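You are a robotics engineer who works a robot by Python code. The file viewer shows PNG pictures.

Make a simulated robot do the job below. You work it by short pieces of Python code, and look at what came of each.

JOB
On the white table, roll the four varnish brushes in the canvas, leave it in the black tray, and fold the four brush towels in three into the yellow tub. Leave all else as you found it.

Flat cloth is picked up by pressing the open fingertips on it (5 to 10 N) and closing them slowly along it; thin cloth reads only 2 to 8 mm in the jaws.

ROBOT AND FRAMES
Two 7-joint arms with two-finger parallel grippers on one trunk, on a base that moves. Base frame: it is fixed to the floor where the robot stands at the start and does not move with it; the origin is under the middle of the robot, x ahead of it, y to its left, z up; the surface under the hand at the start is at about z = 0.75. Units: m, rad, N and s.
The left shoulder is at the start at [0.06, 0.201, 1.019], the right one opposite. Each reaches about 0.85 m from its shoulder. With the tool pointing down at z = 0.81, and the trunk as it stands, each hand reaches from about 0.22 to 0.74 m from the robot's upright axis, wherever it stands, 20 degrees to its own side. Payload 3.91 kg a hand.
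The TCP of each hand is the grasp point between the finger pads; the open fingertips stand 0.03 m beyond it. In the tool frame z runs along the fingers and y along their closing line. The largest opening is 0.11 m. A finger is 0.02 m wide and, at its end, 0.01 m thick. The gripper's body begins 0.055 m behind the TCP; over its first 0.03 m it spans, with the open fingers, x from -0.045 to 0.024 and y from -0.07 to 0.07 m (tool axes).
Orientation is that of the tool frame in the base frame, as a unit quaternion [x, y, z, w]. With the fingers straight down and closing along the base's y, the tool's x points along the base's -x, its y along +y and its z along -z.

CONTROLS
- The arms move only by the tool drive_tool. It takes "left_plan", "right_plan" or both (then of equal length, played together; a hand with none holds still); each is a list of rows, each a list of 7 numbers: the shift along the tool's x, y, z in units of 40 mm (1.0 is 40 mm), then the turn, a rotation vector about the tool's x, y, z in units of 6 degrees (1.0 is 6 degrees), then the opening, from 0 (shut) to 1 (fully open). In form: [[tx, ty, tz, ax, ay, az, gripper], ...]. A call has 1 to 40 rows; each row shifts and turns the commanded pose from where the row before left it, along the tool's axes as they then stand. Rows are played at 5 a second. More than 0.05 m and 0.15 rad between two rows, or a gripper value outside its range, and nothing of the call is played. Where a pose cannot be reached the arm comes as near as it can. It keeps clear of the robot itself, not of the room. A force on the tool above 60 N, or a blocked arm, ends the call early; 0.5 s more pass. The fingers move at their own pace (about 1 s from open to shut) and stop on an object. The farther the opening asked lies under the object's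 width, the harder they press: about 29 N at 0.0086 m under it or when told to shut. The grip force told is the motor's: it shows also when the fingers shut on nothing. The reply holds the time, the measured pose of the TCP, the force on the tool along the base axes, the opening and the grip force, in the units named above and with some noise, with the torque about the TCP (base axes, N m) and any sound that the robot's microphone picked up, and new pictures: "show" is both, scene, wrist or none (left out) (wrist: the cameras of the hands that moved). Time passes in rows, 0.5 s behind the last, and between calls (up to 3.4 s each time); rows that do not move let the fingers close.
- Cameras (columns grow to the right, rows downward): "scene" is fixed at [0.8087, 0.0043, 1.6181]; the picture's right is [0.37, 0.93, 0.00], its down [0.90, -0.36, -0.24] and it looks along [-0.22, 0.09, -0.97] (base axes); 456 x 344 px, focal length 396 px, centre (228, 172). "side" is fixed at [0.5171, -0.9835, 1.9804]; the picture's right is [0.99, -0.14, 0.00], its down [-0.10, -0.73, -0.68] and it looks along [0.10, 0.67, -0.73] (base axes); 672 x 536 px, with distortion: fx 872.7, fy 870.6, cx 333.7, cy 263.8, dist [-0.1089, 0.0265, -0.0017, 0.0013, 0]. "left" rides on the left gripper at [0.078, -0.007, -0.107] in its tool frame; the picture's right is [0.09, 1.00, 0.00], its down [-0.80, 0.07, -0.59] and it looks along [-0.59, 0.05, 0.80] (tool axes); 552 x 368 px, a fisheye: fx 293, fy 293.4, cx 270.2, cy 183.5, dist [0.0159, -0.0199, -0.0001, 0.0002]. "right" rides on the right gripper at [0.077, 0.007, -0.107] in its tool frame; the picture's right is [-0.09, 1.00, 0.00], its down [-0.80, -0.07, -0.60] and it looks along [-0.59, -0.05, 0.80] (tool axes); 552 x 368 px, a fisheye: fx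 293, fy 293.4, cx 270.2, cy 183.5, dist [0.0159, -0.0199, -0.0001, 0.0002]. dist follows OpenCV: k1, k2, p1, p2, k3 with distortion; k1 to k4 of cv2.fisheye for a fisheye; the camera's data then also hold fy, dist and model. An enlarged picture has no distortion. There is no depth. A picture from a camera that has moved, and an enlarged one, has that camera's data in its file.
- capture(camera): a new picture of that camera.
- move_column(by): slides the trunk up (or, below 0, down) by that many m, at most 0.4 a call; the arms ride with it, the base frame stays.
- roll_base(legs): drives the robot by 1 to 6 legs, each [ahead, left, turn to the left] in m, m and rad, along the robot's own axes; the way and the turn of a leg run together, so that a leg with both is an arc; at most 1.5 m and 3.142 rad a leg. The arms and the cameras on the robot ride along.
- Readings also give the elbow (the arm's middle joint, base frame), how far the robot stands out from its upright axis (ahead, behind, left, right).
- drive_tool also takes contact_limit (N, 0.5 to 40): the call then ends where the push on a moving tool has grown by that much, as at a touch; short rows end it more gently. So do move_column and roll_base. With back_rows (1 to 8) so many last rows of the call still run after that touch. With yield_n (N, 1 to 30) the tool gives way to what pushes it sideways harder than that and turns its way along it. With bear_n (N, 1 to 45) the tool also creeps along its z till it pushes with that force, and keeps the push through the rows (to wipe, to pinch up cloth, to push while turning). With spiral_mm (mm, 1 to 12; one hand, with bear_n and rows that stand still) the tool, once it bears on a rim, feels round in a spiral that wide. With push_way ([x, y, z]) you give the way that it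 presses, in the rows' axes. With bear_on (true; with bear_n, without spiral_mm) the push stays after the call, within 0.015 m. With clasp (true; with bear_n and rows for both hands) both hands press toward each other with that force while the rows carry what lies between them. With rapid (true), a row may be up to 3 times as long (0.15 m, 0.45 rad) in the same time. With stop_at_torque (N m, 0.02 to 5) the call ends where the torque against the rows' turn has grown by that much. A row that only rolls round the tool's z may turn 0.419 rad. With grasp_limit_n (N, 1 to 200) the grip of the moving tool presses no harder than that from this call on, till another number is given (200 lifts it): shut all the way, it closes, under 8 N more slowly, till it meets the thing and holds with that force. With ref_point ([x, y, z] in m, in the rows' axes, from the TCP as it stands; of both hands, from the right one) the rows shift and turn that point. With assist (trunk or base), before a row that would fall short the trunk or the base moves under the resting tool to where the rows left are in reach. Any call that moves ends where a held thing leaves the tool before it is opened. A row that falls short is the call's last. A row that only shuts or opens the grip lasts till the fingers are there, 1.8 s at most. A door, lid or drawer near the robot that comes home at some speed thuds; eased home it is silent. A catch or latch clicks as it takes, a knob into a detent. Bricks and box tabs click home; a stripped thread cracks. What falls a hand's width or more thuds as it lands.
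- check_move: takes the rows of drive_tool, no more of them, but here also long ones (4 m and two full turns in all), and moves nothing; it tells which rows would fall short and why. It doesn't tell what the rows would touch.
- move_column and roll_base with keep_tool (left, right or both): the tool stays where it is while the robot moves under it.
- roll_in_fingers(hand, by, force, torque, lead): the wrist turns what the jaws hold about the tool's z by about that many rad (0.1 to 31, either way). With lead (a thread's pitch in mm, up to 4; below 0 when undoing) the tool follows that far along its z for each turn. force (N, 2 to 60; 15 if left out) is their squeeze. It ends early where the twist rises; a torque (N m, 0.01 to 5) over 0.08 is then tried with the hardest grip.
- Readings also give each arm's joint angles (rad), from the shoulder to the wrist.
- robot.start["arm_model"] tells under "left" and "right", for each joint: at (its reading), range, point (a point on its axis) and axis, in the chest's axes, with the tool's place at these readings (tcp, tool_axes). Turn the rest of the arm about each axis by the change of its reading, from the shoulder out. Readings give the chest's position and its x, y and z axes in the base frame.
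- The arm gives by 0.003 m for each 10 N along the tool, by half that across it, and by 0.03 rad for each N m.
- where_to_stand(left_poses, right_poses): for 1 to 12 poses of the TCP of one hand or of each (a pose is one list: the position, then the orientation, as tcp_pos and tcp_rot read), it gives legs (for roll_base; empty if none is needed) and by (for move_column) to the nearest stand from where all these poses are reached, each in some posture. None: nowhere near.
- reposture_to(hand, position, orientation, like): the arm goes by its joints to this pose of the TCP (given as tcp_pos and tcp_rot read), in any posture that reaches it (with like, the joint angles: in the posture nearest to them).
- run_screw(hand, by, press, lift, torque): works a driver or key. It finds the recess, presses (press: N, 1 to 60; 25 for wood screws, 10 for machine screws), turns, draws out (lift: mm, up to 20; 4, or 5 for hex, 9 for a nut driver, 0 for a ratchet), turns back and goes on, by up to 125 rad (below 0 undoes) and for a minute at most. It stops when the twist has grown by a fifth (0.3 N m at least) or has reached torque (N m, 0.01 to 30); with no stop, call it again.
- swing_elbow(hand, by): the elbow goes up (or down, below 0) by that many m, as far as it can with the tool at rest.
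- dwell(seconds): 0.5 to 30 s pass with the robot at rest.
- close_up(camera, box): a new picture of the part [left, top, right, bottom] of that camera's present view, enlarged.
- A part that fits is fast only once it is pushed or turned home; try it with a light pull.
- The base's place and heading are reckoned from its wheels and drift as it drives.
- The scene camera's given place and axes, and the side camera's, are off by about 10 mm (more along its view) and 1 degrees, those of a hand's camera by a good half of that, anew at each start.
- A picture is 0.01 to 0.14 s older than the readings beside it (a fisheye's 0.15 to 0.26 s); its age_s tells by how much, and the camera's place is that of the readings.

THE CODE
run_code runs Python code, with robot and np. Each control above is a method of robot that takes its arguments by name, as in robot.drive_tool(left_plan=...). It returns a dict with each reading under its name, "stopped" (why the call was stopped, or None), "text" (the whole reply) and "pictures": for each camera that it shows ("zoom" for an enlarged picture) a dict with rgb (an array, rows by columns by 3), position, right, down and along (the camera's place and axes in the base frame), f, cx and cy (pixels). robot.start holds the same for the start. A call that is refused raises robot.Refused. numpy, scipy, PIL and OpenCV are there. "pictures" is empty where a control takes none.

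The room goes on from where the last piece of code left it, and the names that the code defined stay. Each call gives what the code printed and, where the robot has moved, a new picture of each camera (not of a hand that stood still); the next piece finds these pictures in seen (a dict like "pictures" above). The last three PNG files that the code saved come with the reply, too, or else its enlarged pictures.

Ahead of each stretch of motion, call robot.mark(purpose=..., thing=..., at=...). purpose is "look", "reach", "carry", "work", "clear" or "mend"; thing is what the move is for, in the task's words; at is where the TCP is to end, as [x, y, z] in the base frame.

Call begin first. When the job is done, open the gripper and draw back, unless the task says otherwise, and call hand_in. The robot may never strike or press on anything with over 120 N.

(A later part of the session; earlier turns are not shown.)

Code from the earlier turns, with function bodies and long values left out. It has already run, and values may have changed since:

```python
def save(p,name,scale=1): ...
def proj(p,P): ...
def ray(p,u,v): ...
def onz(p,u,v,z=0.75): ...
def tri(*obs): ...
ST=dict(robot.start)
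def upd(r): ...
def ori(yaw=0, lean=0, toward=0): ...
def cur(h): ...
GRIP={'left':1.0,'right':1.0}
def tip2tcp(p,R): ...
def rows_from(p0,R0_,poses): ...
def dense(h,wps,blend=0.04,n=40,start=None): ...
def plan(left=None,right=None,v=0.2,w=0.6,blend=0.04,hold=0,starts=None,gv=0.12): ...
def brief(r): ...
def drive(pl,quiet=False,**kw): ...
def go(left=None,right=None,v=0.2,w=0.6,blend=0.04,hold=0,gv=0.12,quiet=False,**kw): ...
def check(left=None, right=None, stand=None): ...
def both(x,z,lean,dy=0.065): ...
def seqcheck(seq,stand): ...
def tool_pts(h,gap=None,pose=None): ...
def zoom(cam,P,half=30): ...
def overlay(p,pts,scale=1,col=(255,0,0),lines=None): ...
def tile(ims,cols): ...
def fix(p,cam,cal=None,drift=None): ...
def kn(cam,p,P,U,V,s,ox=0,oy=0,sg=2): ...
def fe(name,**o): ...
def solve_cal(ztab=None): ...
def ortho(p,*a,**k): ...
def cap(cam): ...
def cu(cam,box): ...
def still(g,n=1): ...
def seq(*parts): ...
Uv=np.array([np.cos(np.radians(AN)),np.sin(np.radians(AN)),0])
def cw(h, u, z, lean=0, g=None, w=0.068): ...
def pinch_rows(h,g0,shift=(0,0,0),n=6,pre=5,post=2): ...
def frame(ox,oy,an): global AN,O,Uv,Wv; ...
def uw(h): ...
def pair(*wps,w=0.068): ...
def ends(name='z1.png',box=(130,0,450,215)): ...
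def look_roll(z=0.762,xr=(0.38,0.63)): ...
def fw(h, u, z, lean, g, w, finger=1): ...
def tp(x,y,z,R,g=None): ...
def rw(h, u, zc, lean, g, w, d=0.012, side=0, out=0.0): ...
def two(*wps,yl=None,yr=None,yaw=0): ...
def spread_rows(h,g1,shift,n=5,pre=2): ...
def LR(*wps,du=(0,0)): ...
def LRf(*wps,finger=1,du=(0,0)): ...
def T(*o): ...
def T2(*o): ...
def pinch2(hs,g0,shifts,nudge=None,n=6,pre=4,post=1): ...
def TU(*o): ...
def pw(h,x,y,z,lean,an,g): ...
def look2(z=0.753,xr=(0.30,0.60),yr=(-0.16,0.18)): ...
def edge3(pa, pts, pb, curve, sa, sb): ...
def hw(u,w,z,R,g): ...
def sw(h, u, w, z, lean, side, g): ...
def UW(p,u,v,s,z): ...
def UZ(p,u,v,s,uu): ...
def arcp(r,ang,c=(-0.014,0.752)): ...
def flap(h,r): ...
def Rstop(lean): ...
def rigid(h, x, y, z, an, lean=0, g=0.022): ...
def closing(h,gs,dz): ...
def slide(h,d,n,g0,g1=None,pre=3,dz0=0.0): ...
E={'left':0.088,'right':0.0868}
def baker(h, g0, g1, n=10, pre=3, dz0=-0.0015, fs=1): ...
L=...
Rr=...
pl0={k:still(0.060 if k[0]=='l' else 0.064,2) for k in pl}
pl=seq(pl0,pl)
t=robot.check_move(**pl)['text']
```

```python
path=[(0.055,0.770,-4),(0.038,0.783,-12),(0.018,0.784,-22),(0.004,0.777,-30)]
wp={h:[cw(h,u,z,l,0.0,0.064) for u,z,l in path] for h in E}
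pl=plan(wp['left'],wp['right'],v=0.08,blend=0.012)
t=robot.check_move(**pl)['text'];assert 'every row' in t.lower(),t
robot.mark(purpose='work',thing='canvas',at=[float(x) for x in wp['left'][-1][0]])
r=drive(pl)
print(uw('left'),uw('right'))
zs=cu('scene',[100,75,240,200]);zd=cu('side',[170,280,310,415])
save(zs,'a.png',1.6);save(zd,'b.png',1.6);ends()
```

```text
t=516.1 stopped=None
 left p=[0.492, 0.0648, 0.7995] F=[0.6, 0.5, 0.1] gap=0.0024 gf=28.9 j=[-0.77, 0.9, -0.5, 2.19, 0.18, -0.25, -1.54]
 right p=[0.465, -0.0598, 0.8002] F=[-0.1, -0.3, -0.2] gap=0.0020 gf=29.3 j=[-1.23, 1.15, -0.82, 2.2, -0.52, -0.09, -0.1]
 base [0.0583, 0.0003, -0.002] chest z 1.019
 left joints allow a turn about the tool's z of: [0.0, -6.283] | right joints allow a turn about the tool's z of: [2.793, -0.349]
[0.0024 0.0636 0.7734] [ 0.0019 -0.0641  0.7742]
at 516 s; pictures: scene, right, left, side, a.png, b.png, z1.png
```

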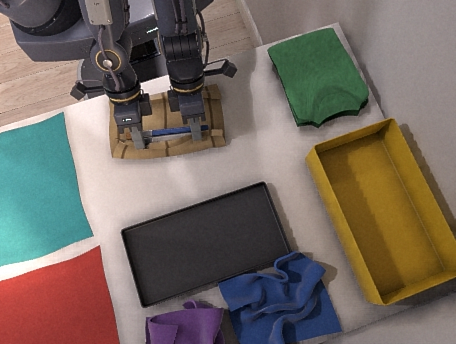

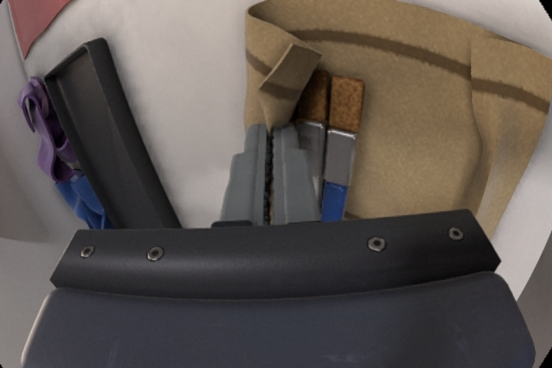

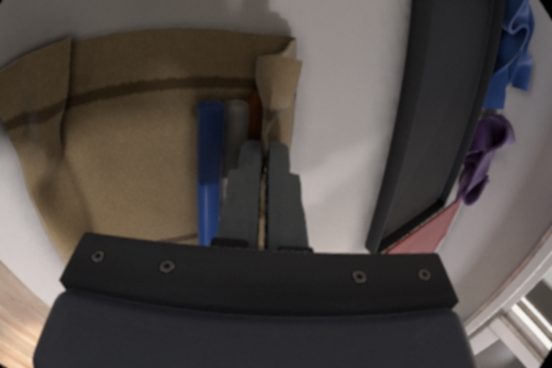

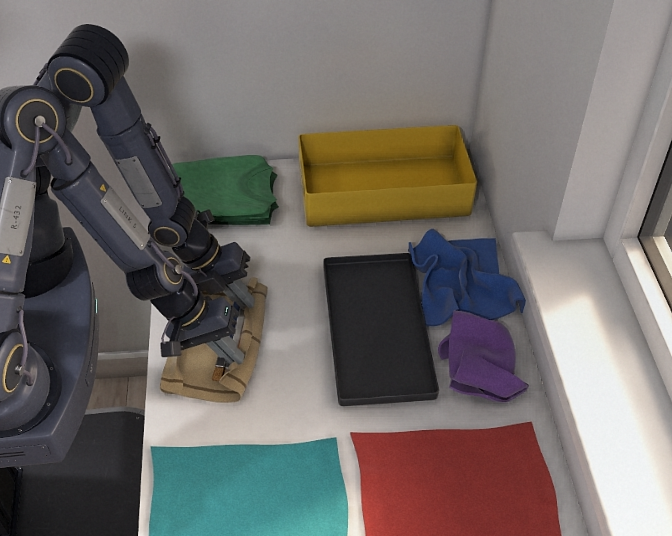

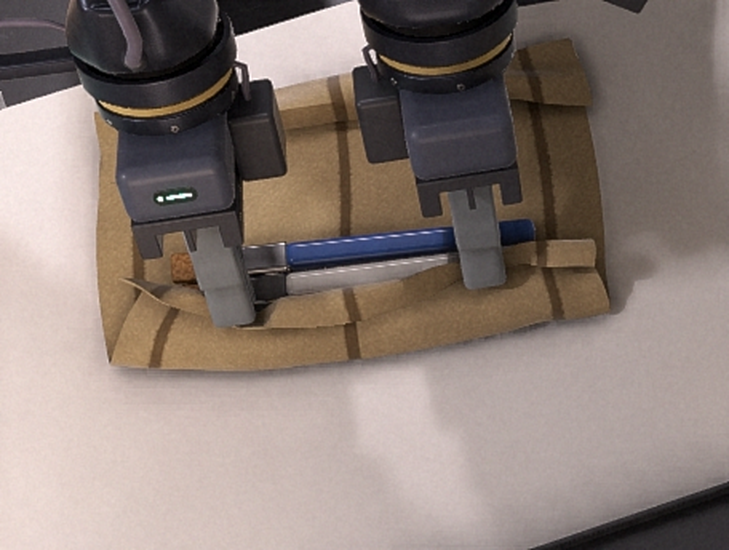

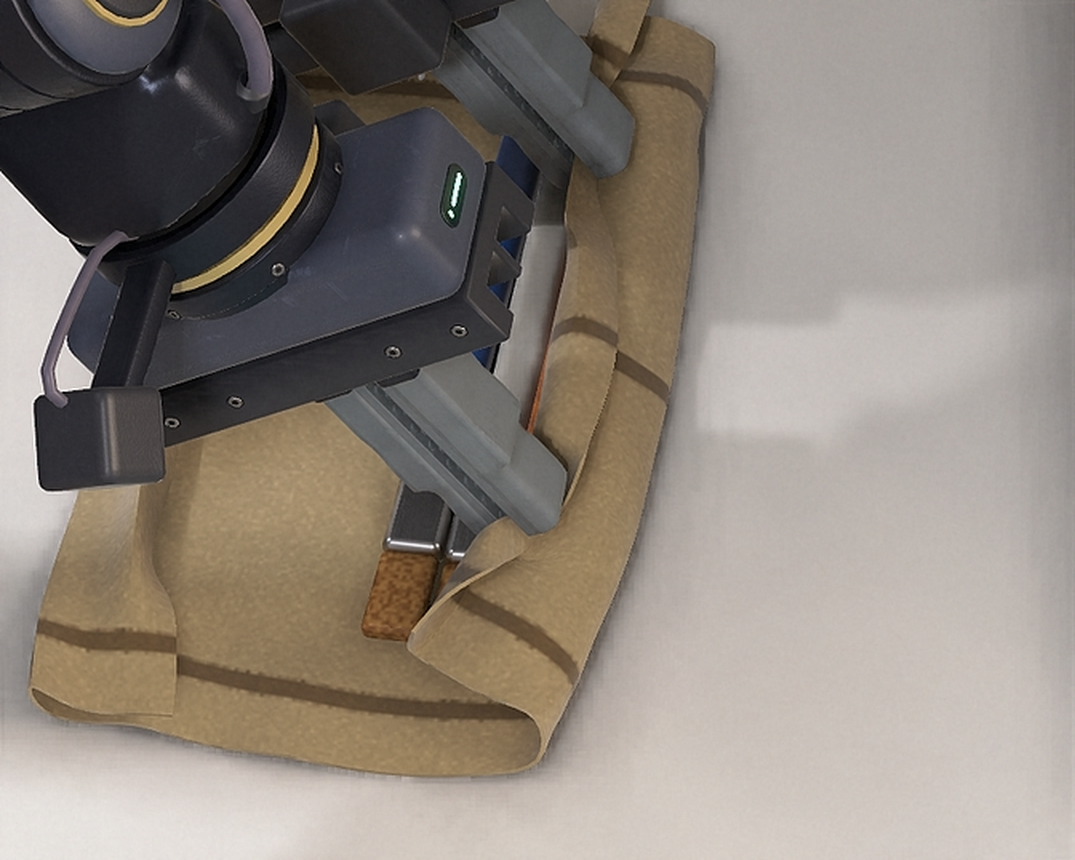

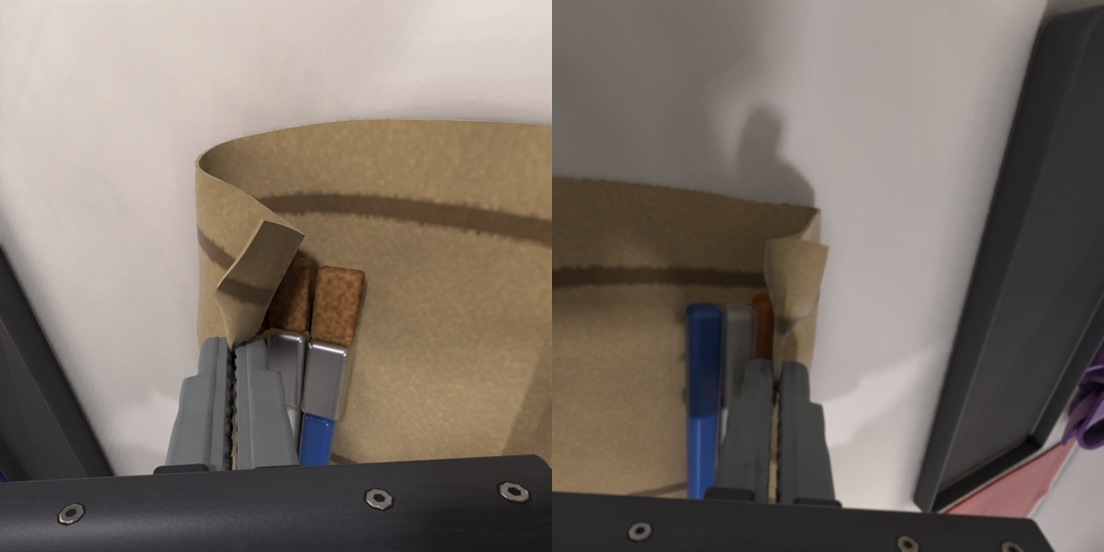

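```python
wp={h:[cw(h,0.001,0.776,2,0.0,0.064)] for h in E}
pl=plan(wp['left'],wp['right'],v=0.08,w=0.5)
t=robot.check_move(**pl)['text'];assert 'every row' in t.lower(),t
robot.mark(purpose='work',thing='canvas',at=[float(x) for x in cw('left',-0.045,0.768,3,0.02,0.064)[0]])
r=drive(pl,quiet=True);print(uw('left'),uw('right'))
Z={'left':0.769,'right':0.7665}
wp={h:[cw(h,-0.008,0.773,3,0.018,0.064),cw(h,-0.020,Z[h]+0.001,3,0.022,0.064),cw(h,-0.043,Z[h],3,0.022,0.064)] for h in E}
pl=plan(wp['left'],wp['right'],v=0.035,blend=0.005,gv=0.03)
t=robot.check_move(**pl)['text'];assert 'every row' in t.lower(),t
r=drive(pl)
print(uw('left'),uw('right'))
zs=cu('scene',[100,75,240,200]);zd=cu('side',[170,280,310,415])
save(zs,'a.png',1.6);save(zd,'b.png',1.6);ends()
```

```text
[0.0005 0.0635 0.7767] [ 0.0015 -0.0643  0.7762]
t=520.4 stopped=None
 left p=[0.4642, 0.0712, 0.7989] F=[0.3, 0.4, 0.3] gap=0.0232 gf=0.0 j=[-0.74, 0.92, -0.53, 1.9, 0.17, 0.59, -1.57]
 right p=[0.439, -0.0536, 0.8001] F=[3.4, -1.3, 10.3] gap=0.0222 gf=1.2 j=[-0.46, 0.82, -0.09, 1.98, -0.45, 0.56, -0.55]
 base [0.0583, 0.0003, -0.002] chest z 1.018
 left joints allow a turn about the tool's z of: [2.443, -2.618] | right joints allow a turn about the tool's z of: [3.665, -2.967]
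[-0.0427  0.0642  0.7689] [-0.0408 -0.0633  0.7701]
at 520 s; pictures: scene, right, left, side, a.png, b.png, z1.png
```

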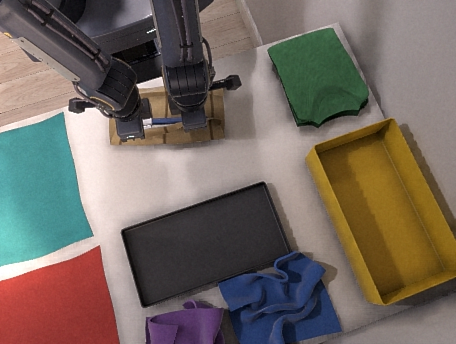

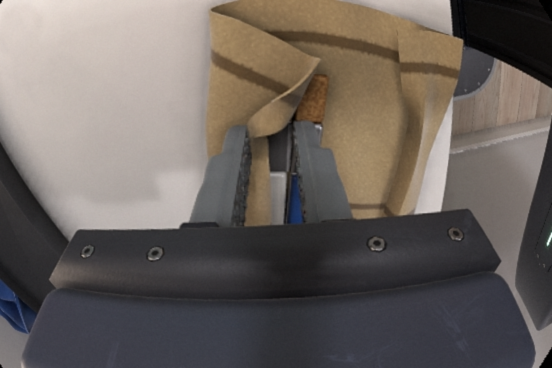

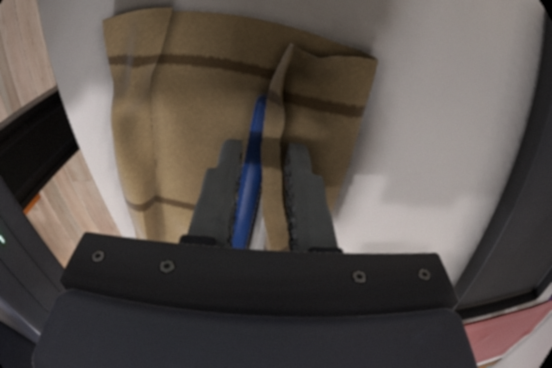

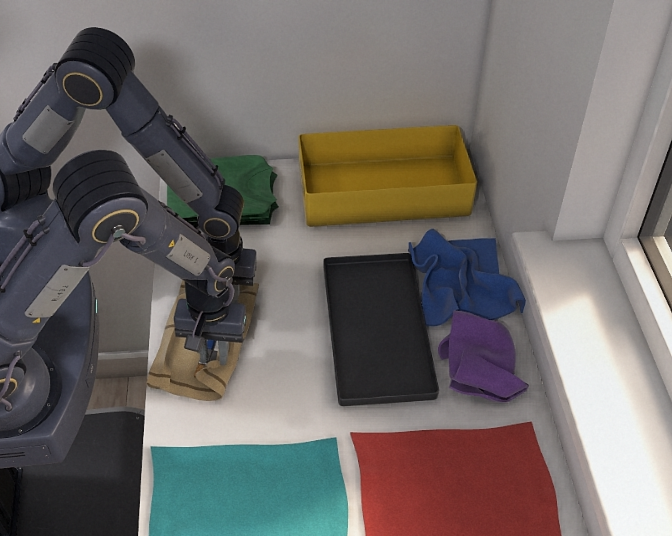

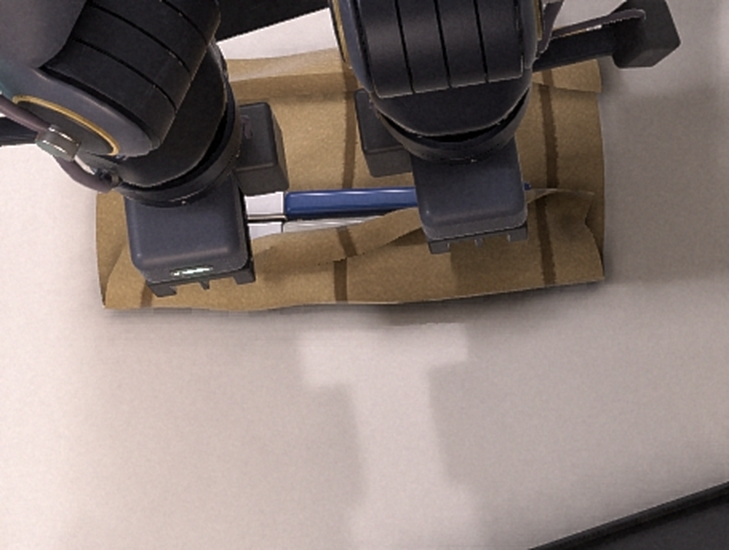

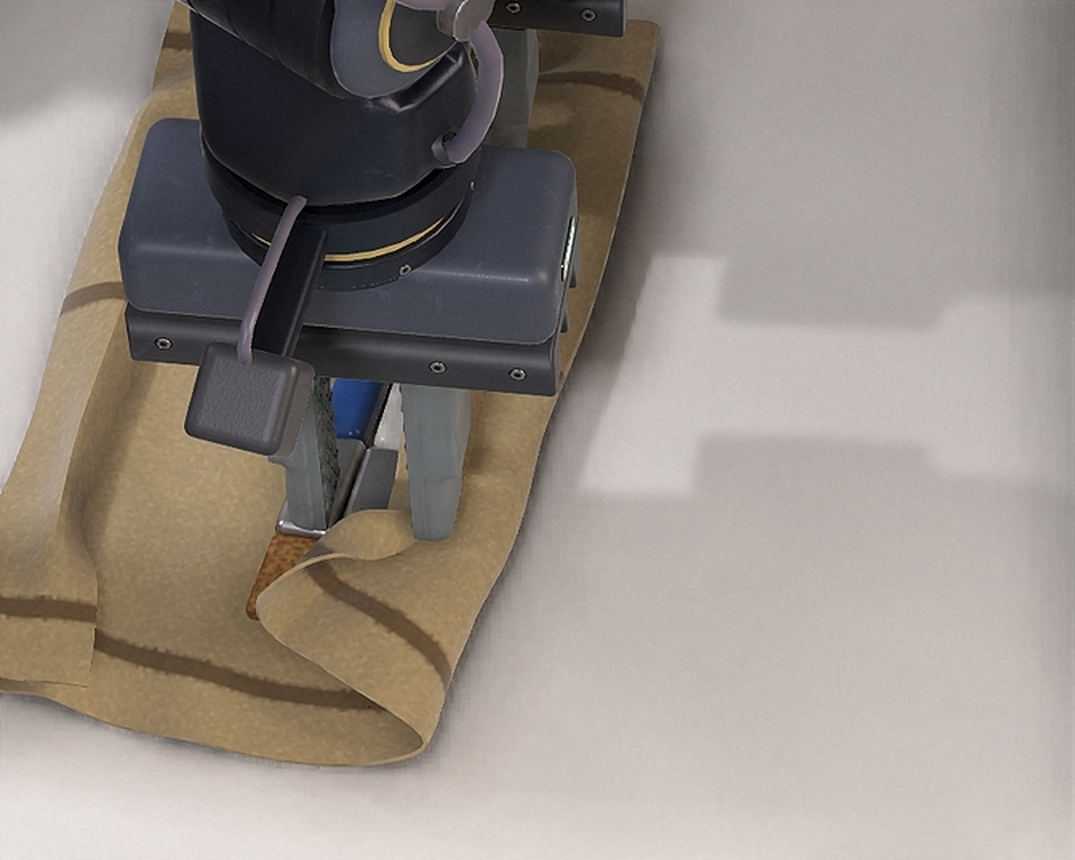

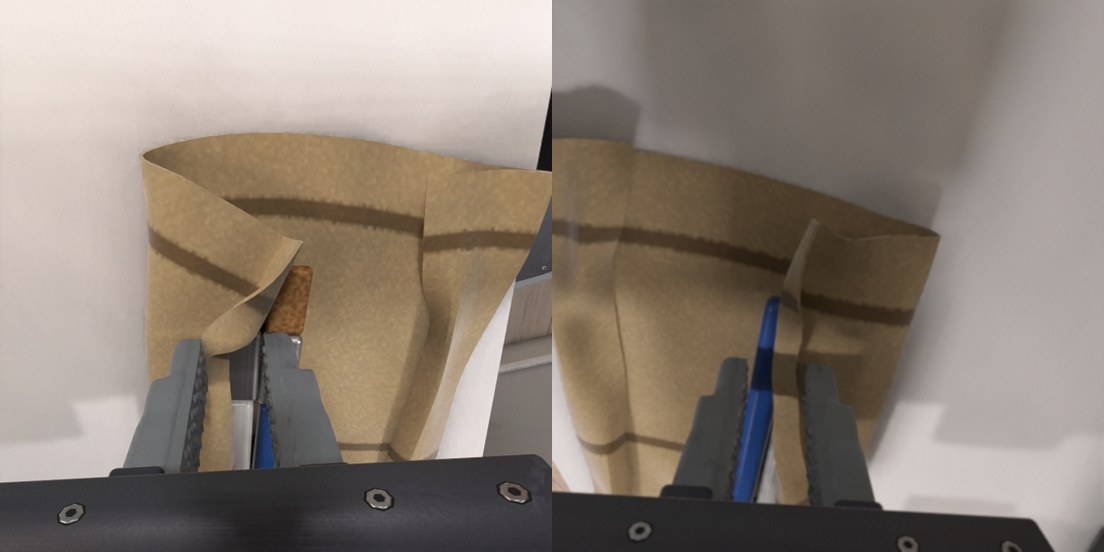

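```python
look2(0.760,(0.28,0.58),(-0.18,0.18))
print(robot.dwell.__doc__ if False else '')
```

```text
at 520 s; pictures: o1.png, z1.png
```

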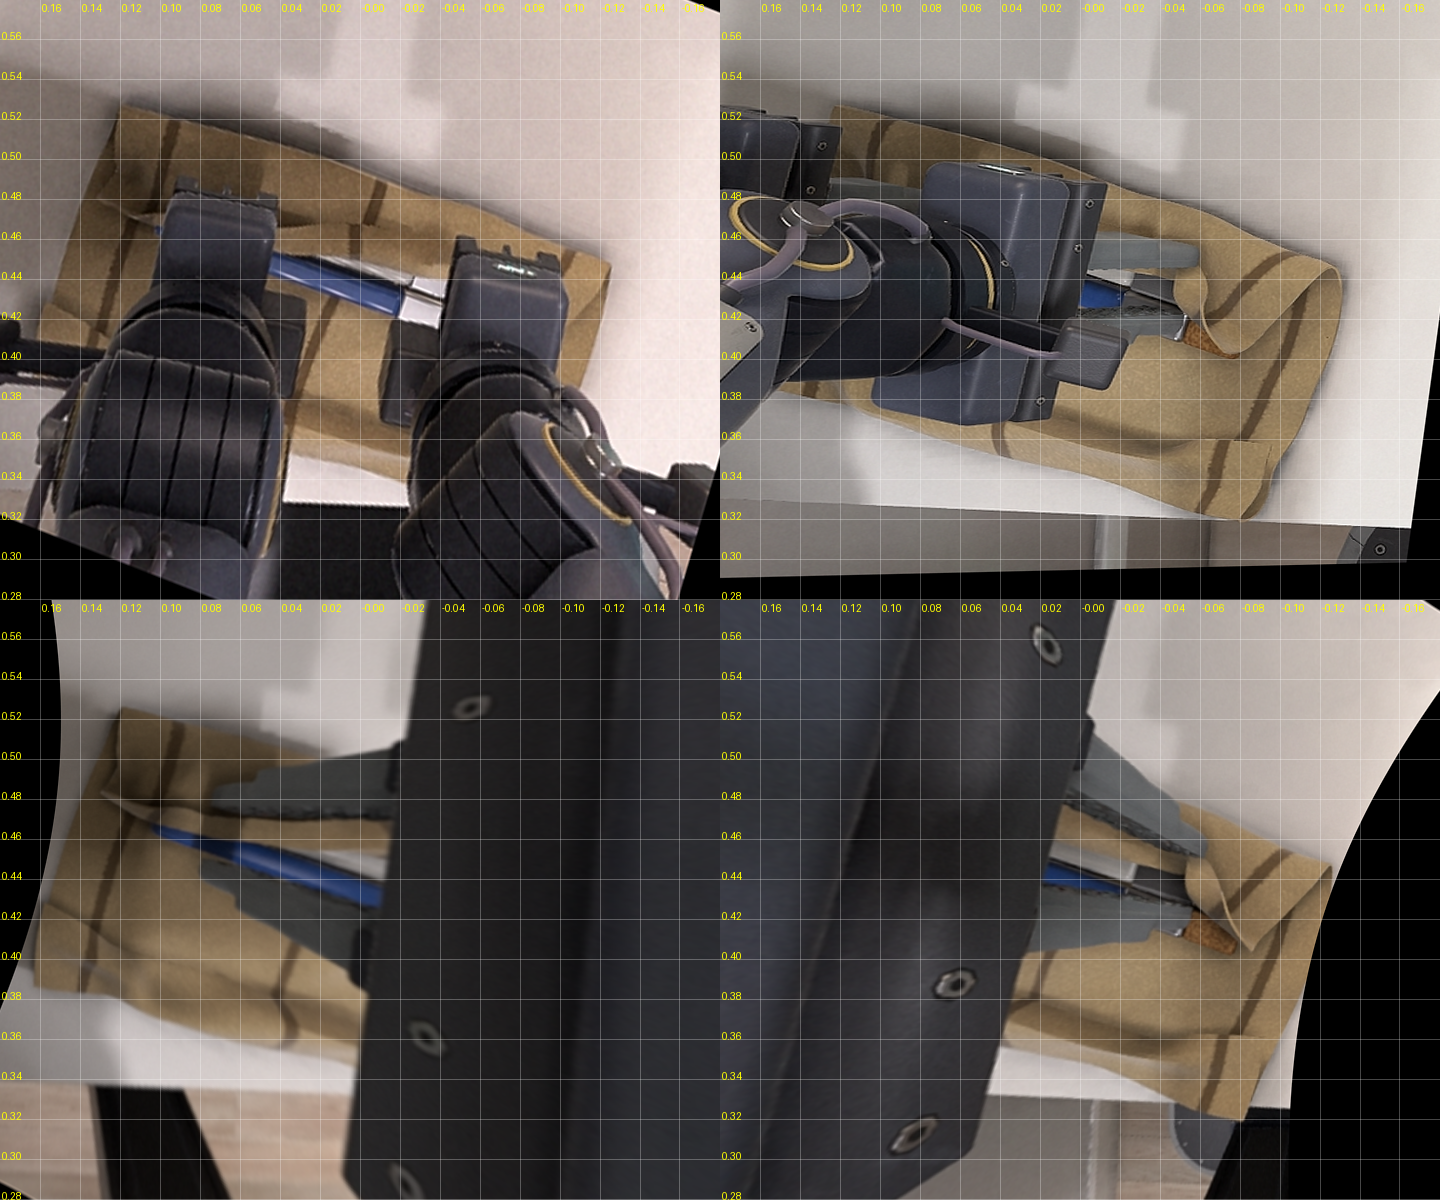

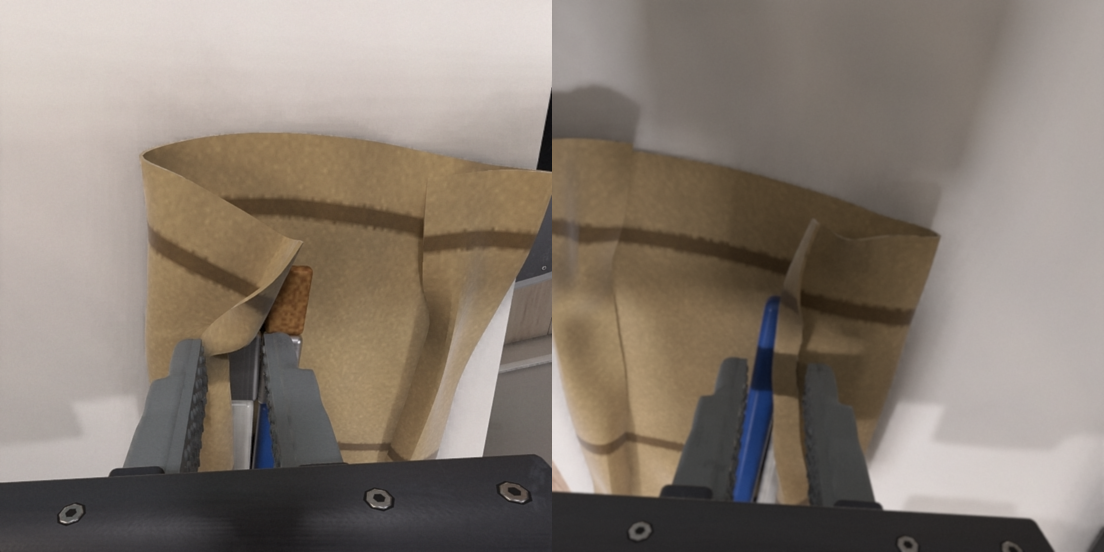

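```python
def rel(h,d,n,g):
    p,R=cur(h);t=R.inv().apply(np.asarray(d,float))/0.04/n
    return [[float(t[0]),float(t[1]),float(t[2]),0,0,0,float(g/0.11)] for _ in range(n)]
pl={'right_plan':rel('right',0.024*Uv+[0,0,0.001],6,0.022),'left_plan':rel('left',-0.012*Uv+[0,0,-0.001],6,0.022)}
robot.mark(purpose='mend',thing='canvas',at=[float(x) for x in cur('right')[0]+0.024*Uv])
r=drive(pl)
print(uw('left'),uw('right'))
zd=cu('side',[160,280,300,415]);save(zd,'b.png',1.6)
look2(0.760,(0.30,0.60),(-0.18,0.18))
```

```text
t=522.1 stopped=None
 left p=[0.4528, 0.074, 0.7975] F=[0.2, -0.1, 0.7] gap=0.0232 gf=0.2 j=[-0.74, 0.91, -0.53, 1.94, 0.17, 0.56, -1.56]
 right p=[0.4585, -0.0578, 0.8002] F=[-3.1, 0.8, 10.4] gap=0.0212 gf=0.0 j=[-0.41, 0.83, -0.07, 1.91, -0.44, 0.61, -0.6]
 base [0.0583, 0.0003, -0.002] chest z 1.018
 left joints allow a turn about the tool's z of: [2.443, -4.014] | right joints allow a turn about the tool's z of: [3.665, -2.967]
[-0.0544  0.0645  0.7675] [-0.0212 -0.0634  0.7702]
at 522 s; pictures: scene, right, left, side, b.png, o1.png, z1.png
```

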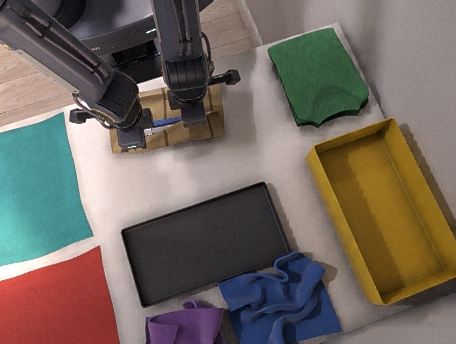

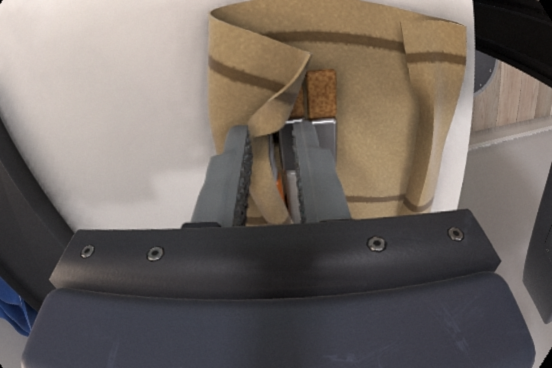

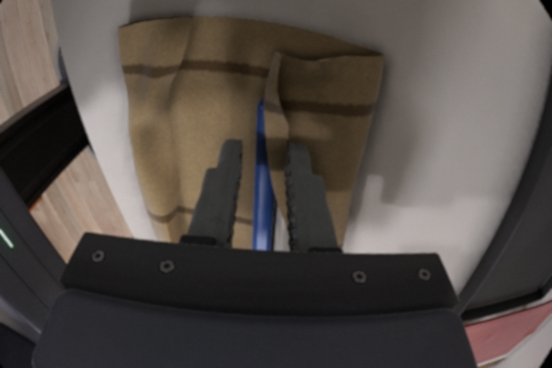

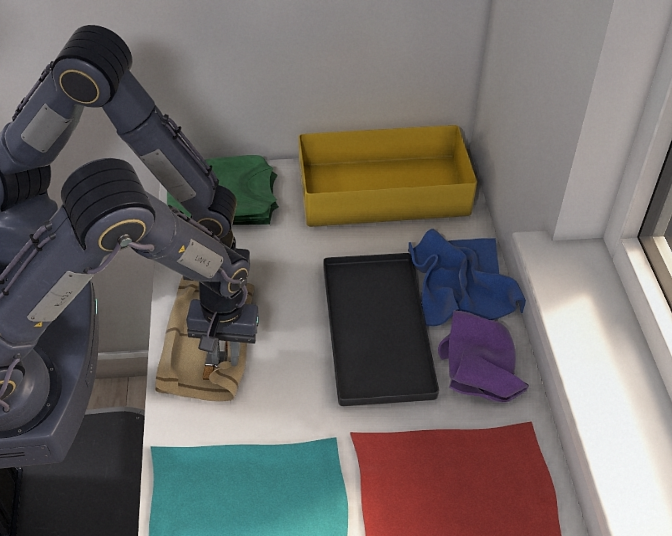

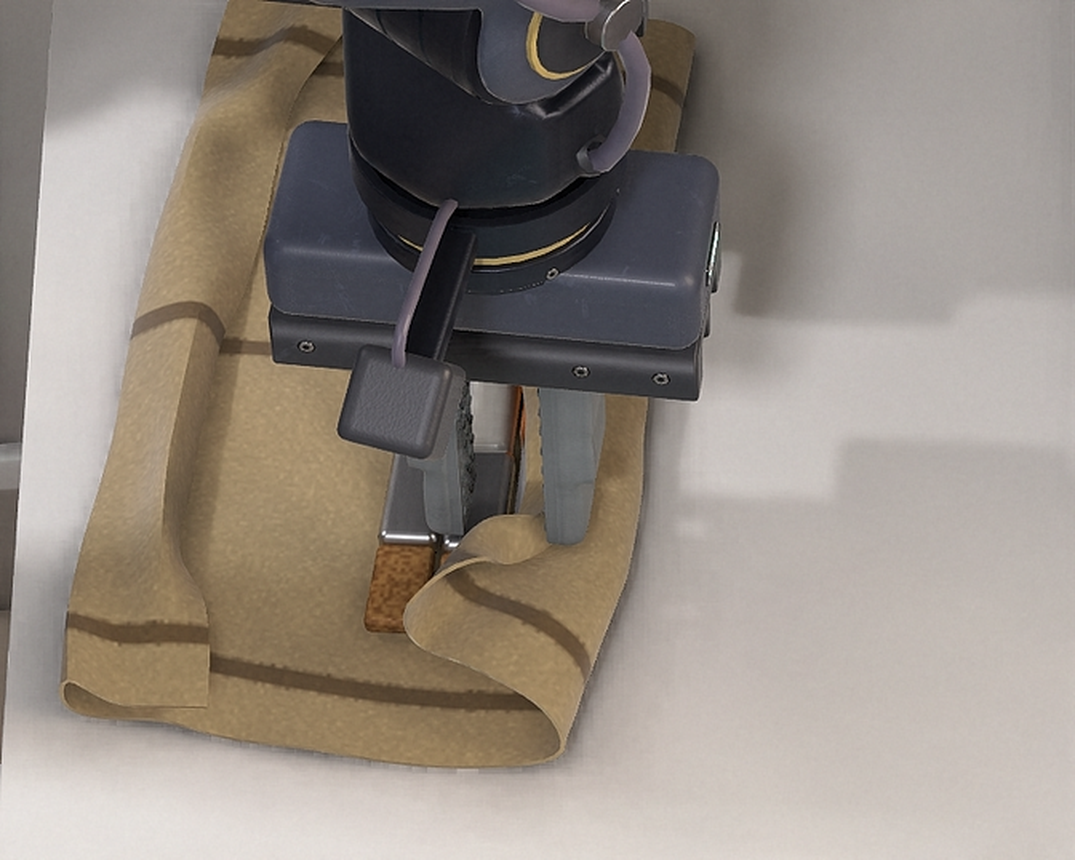

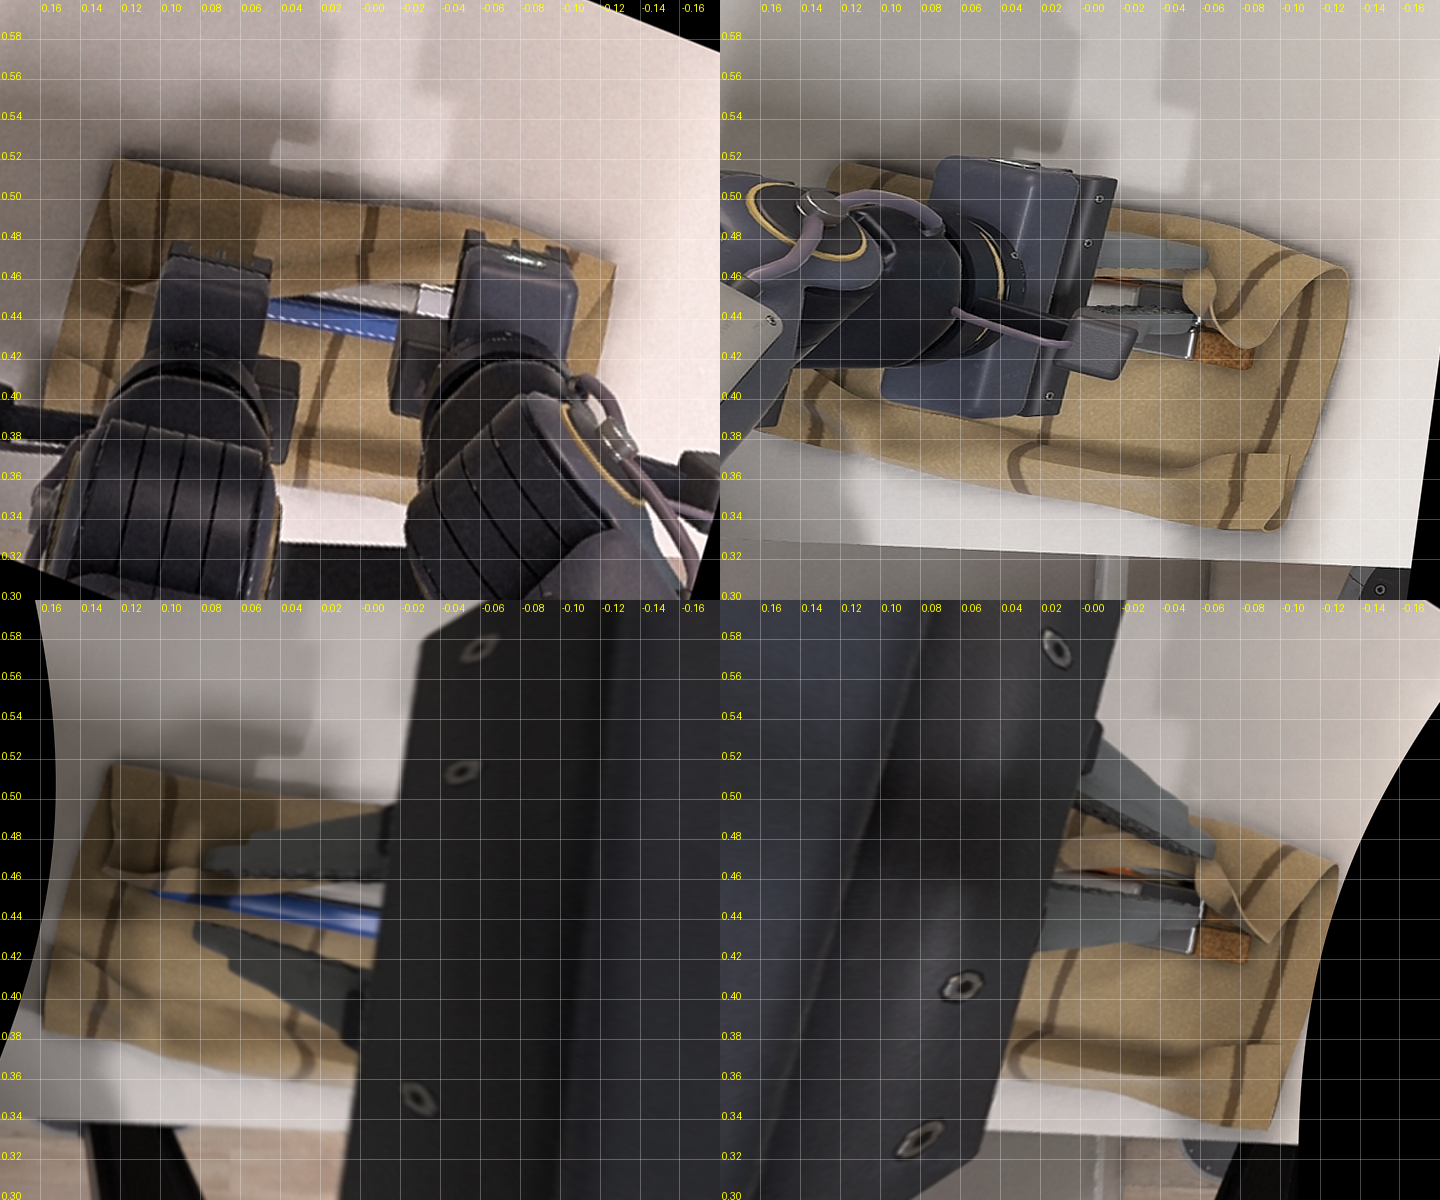

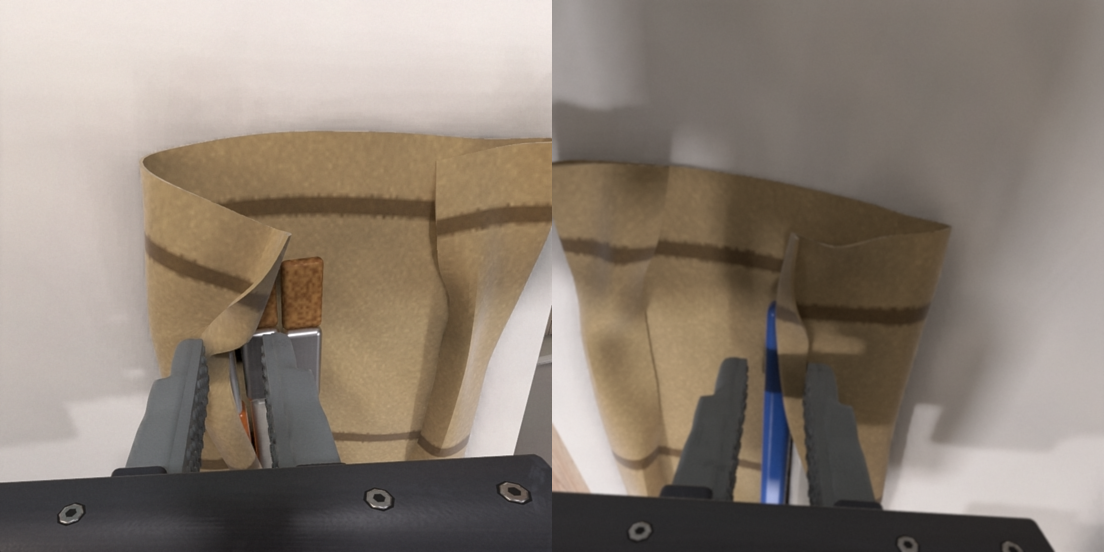

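```python
L=[cw('left',-0.061,0.7725,3,0.023,0.0645),cw('left',-0.069,0.7725,3,0.023,0.0645),cw('left',-0.076,0.770,3,0.023,0.0645),cw('left',-0.079,0.7665,3,0.023,0.0645)]
Rr=[cw('right',-0.0212,0.781,3,0.022,0.0634),cw('right',-0.018,0.787,2,0.04,0.062),cw('right',-0.019,0.787,0,0.079,0.06),cw('right',-0.019,0.780,0,0.079,0.06)]
pl=plan(L,Rr,v=0.035,blend=0.003,gv=0.07)
t=robot.check_move(**pl)['text'];assert 'every row' in t.lower(),t
robot.mark(purpose='work',thing='canvas',at=[float(x) for x in L[-1][0]])
r=drive(pl)
print(uw('left'),uw('right'))
zd=cu('side',[160,280,300,415]);save(zd,'b.png',1.6)
look2(0.760,(0.30,0.60),(-0.18,0.18))
```

```text
t=524.3 stopped=None
 left p=[0.4286, 0.079, 0.7963] F=[-0.2, 0.4, -0.1] gap=0.0232 gf=0.1 j=[-0.77, 0.87, -0.52, 2.04, 0.17, 0.49, -1.55]
 right p=[0.4617, -0.0555, 0.8069] F=[0.3, -0.2, 0.1] gap=0.0788 gf=0.0 j=[-0.46, 0.82, -0.1, 1.93, -0.47, 0.59, -0.56]
 base [0.0583, 0.0003, -0.002] chest z 1.018
 left joints allow a turn about the tool's z of: [2.443, -4.014] | right joints allow a turn about the tool's z of: [2.269, -2.967]
[-0.0789  0.0643  0.7663] [-0.0172 -0.0606  0.7769]
at 524 s; pictures: scene, right, left, side, b.png, o1.png, z1.png
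```

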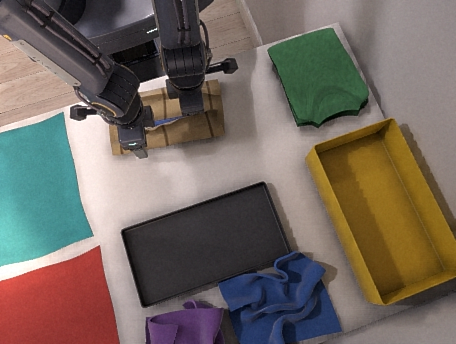

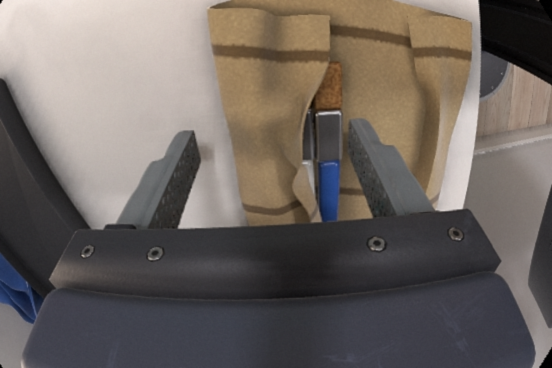

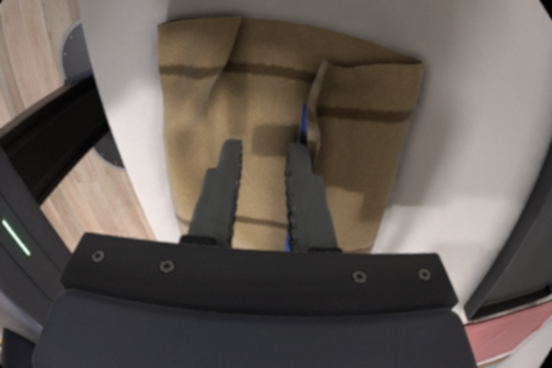

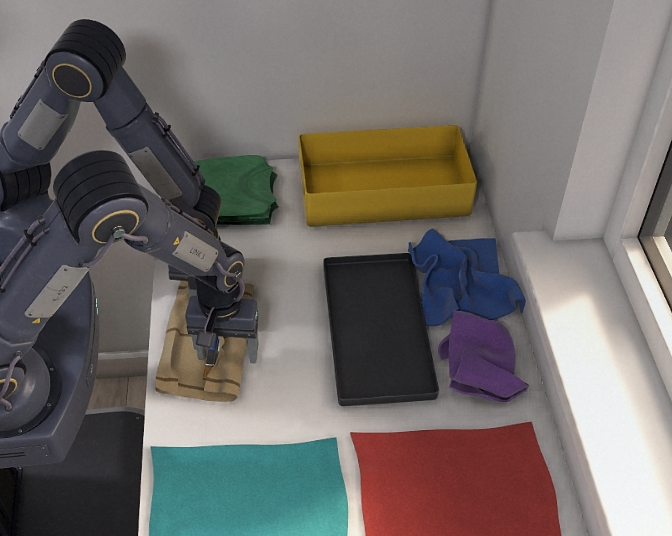

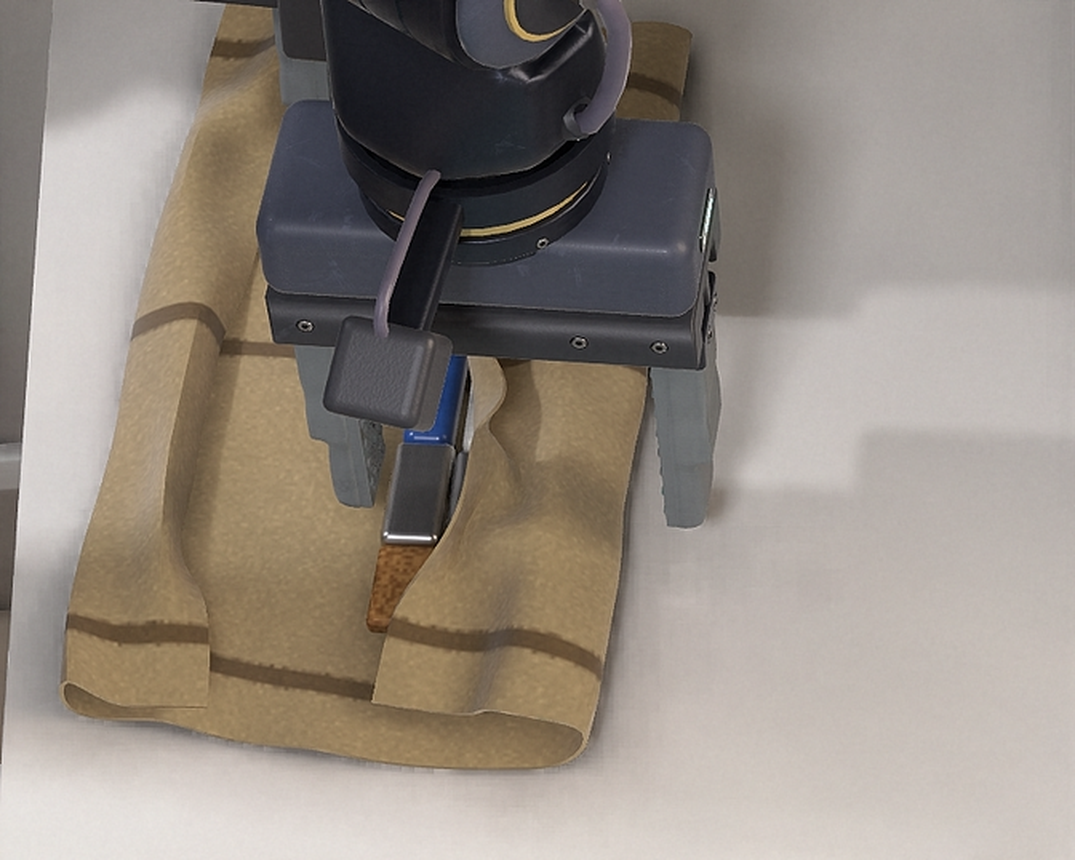

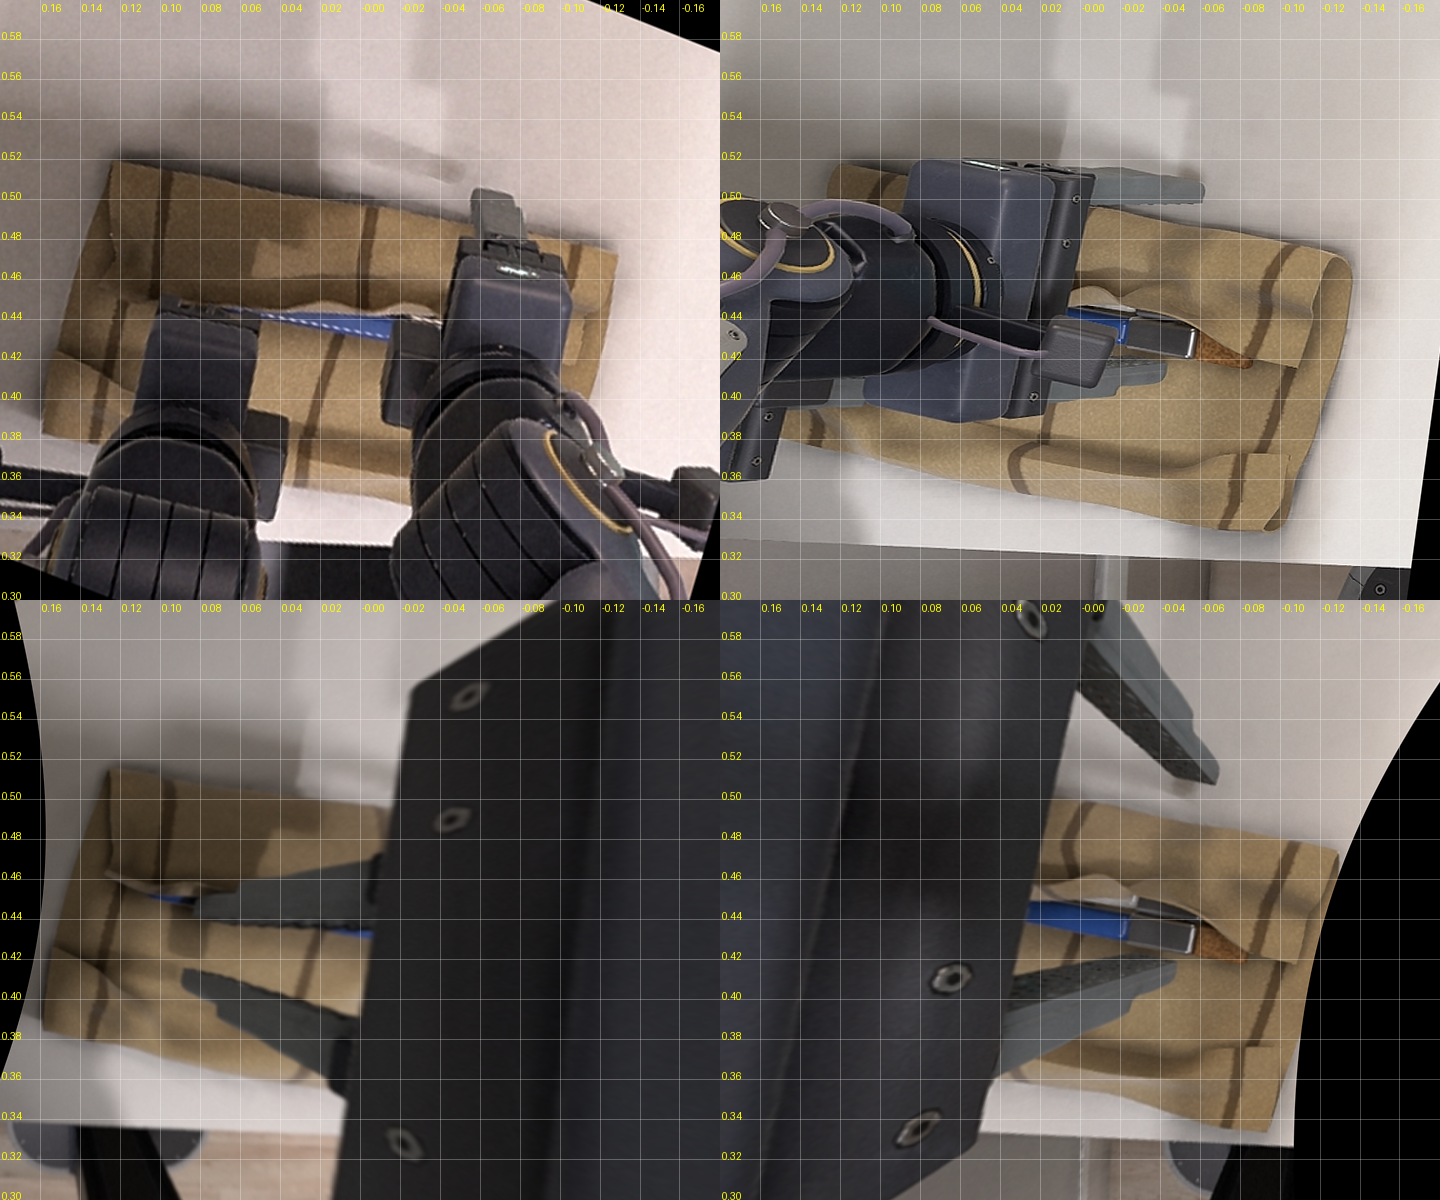

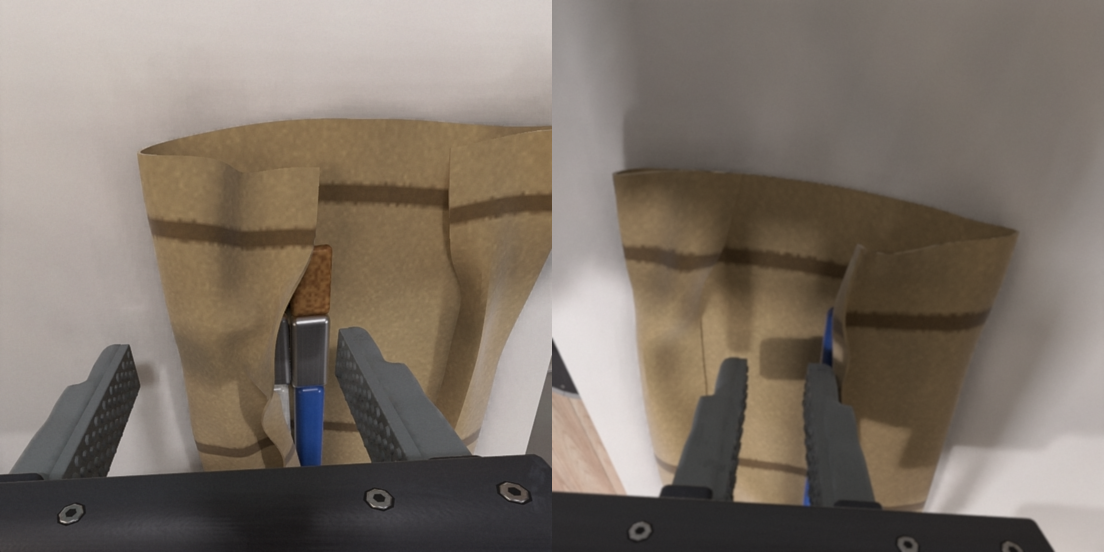

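```python
L=[cw('left',-0.081,0.785,2,0.03,0.064),cw('left',-0.027,0.787,0,0.072,0.060),cw('left',-0.027,0.7555,0,0.072,0.060)]
Rr=[cw('right',-0.020,0.777,0,0.079,0.060),cw('right',-0.0225,0.774,0,0.079,0.059),cw('right',-0.0225,0.7555,0,0.079,0.058)]
pl=plan(L,Rr,v=[0.1,0.12,0.06],blend=0.008)
t=robot.check_move(**pl)['text'];assert 'every row' in t.lower(),t
robot.mark(purpose='work',thing='varnish brushes',at=[float(x) for x in L[-1][0]])
r=drive(pl,quiet=True);print(uw('left'),uw('right'),ST['left_force'] if 'left_force' in ST else '')
pl=plan([cw('left',-0.026,0.7548,0,0.049,0.060)],[cw('right',-0.021,0.7548,0,0.053,0.058)],v=0.03,gv=0.025,hold=1)
r=drive(pl)
print(uw('left'),uw('right'))
zd=cu('side',[160,280,300,415]);save(zd,'b.png',1.6);ends()
```

```text
[-0.0274  0.0603  0.7551] [-0.0224 -0.0586  0.7548] 
t=528.8 stopped=None
 left p=[0.4786, 0.0633, 0.7858] F=[2.6, -0.6, 1.2] gap=0.0526 gf=10.1 j=[-0.73, 0.96, -0.52, 1.89, 0.18, 0.5, -1.56]
 right p=[0.4573, -0.0518, 0.7852] F=[-2.0, 0.7, 1.5] gap=0.0560 gf=8.2 j=[-0.47, 0.87, -0.12, 1.94, -0.49, 0.51, -0.53]
 base [0.0581, 0.0003, -0.002] chest z 1.018
 left joints allow a turn about the tool's z of: [2.443, -2.618] | right joints allow a turn about the tool's z of: [2.618, -2.793]
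[-0.025   0.0593  0.7558] [-0.0222 -0.0576  0.7552]
at 529 s; pictures: scene, right, left, side, b.png, z1.png
```

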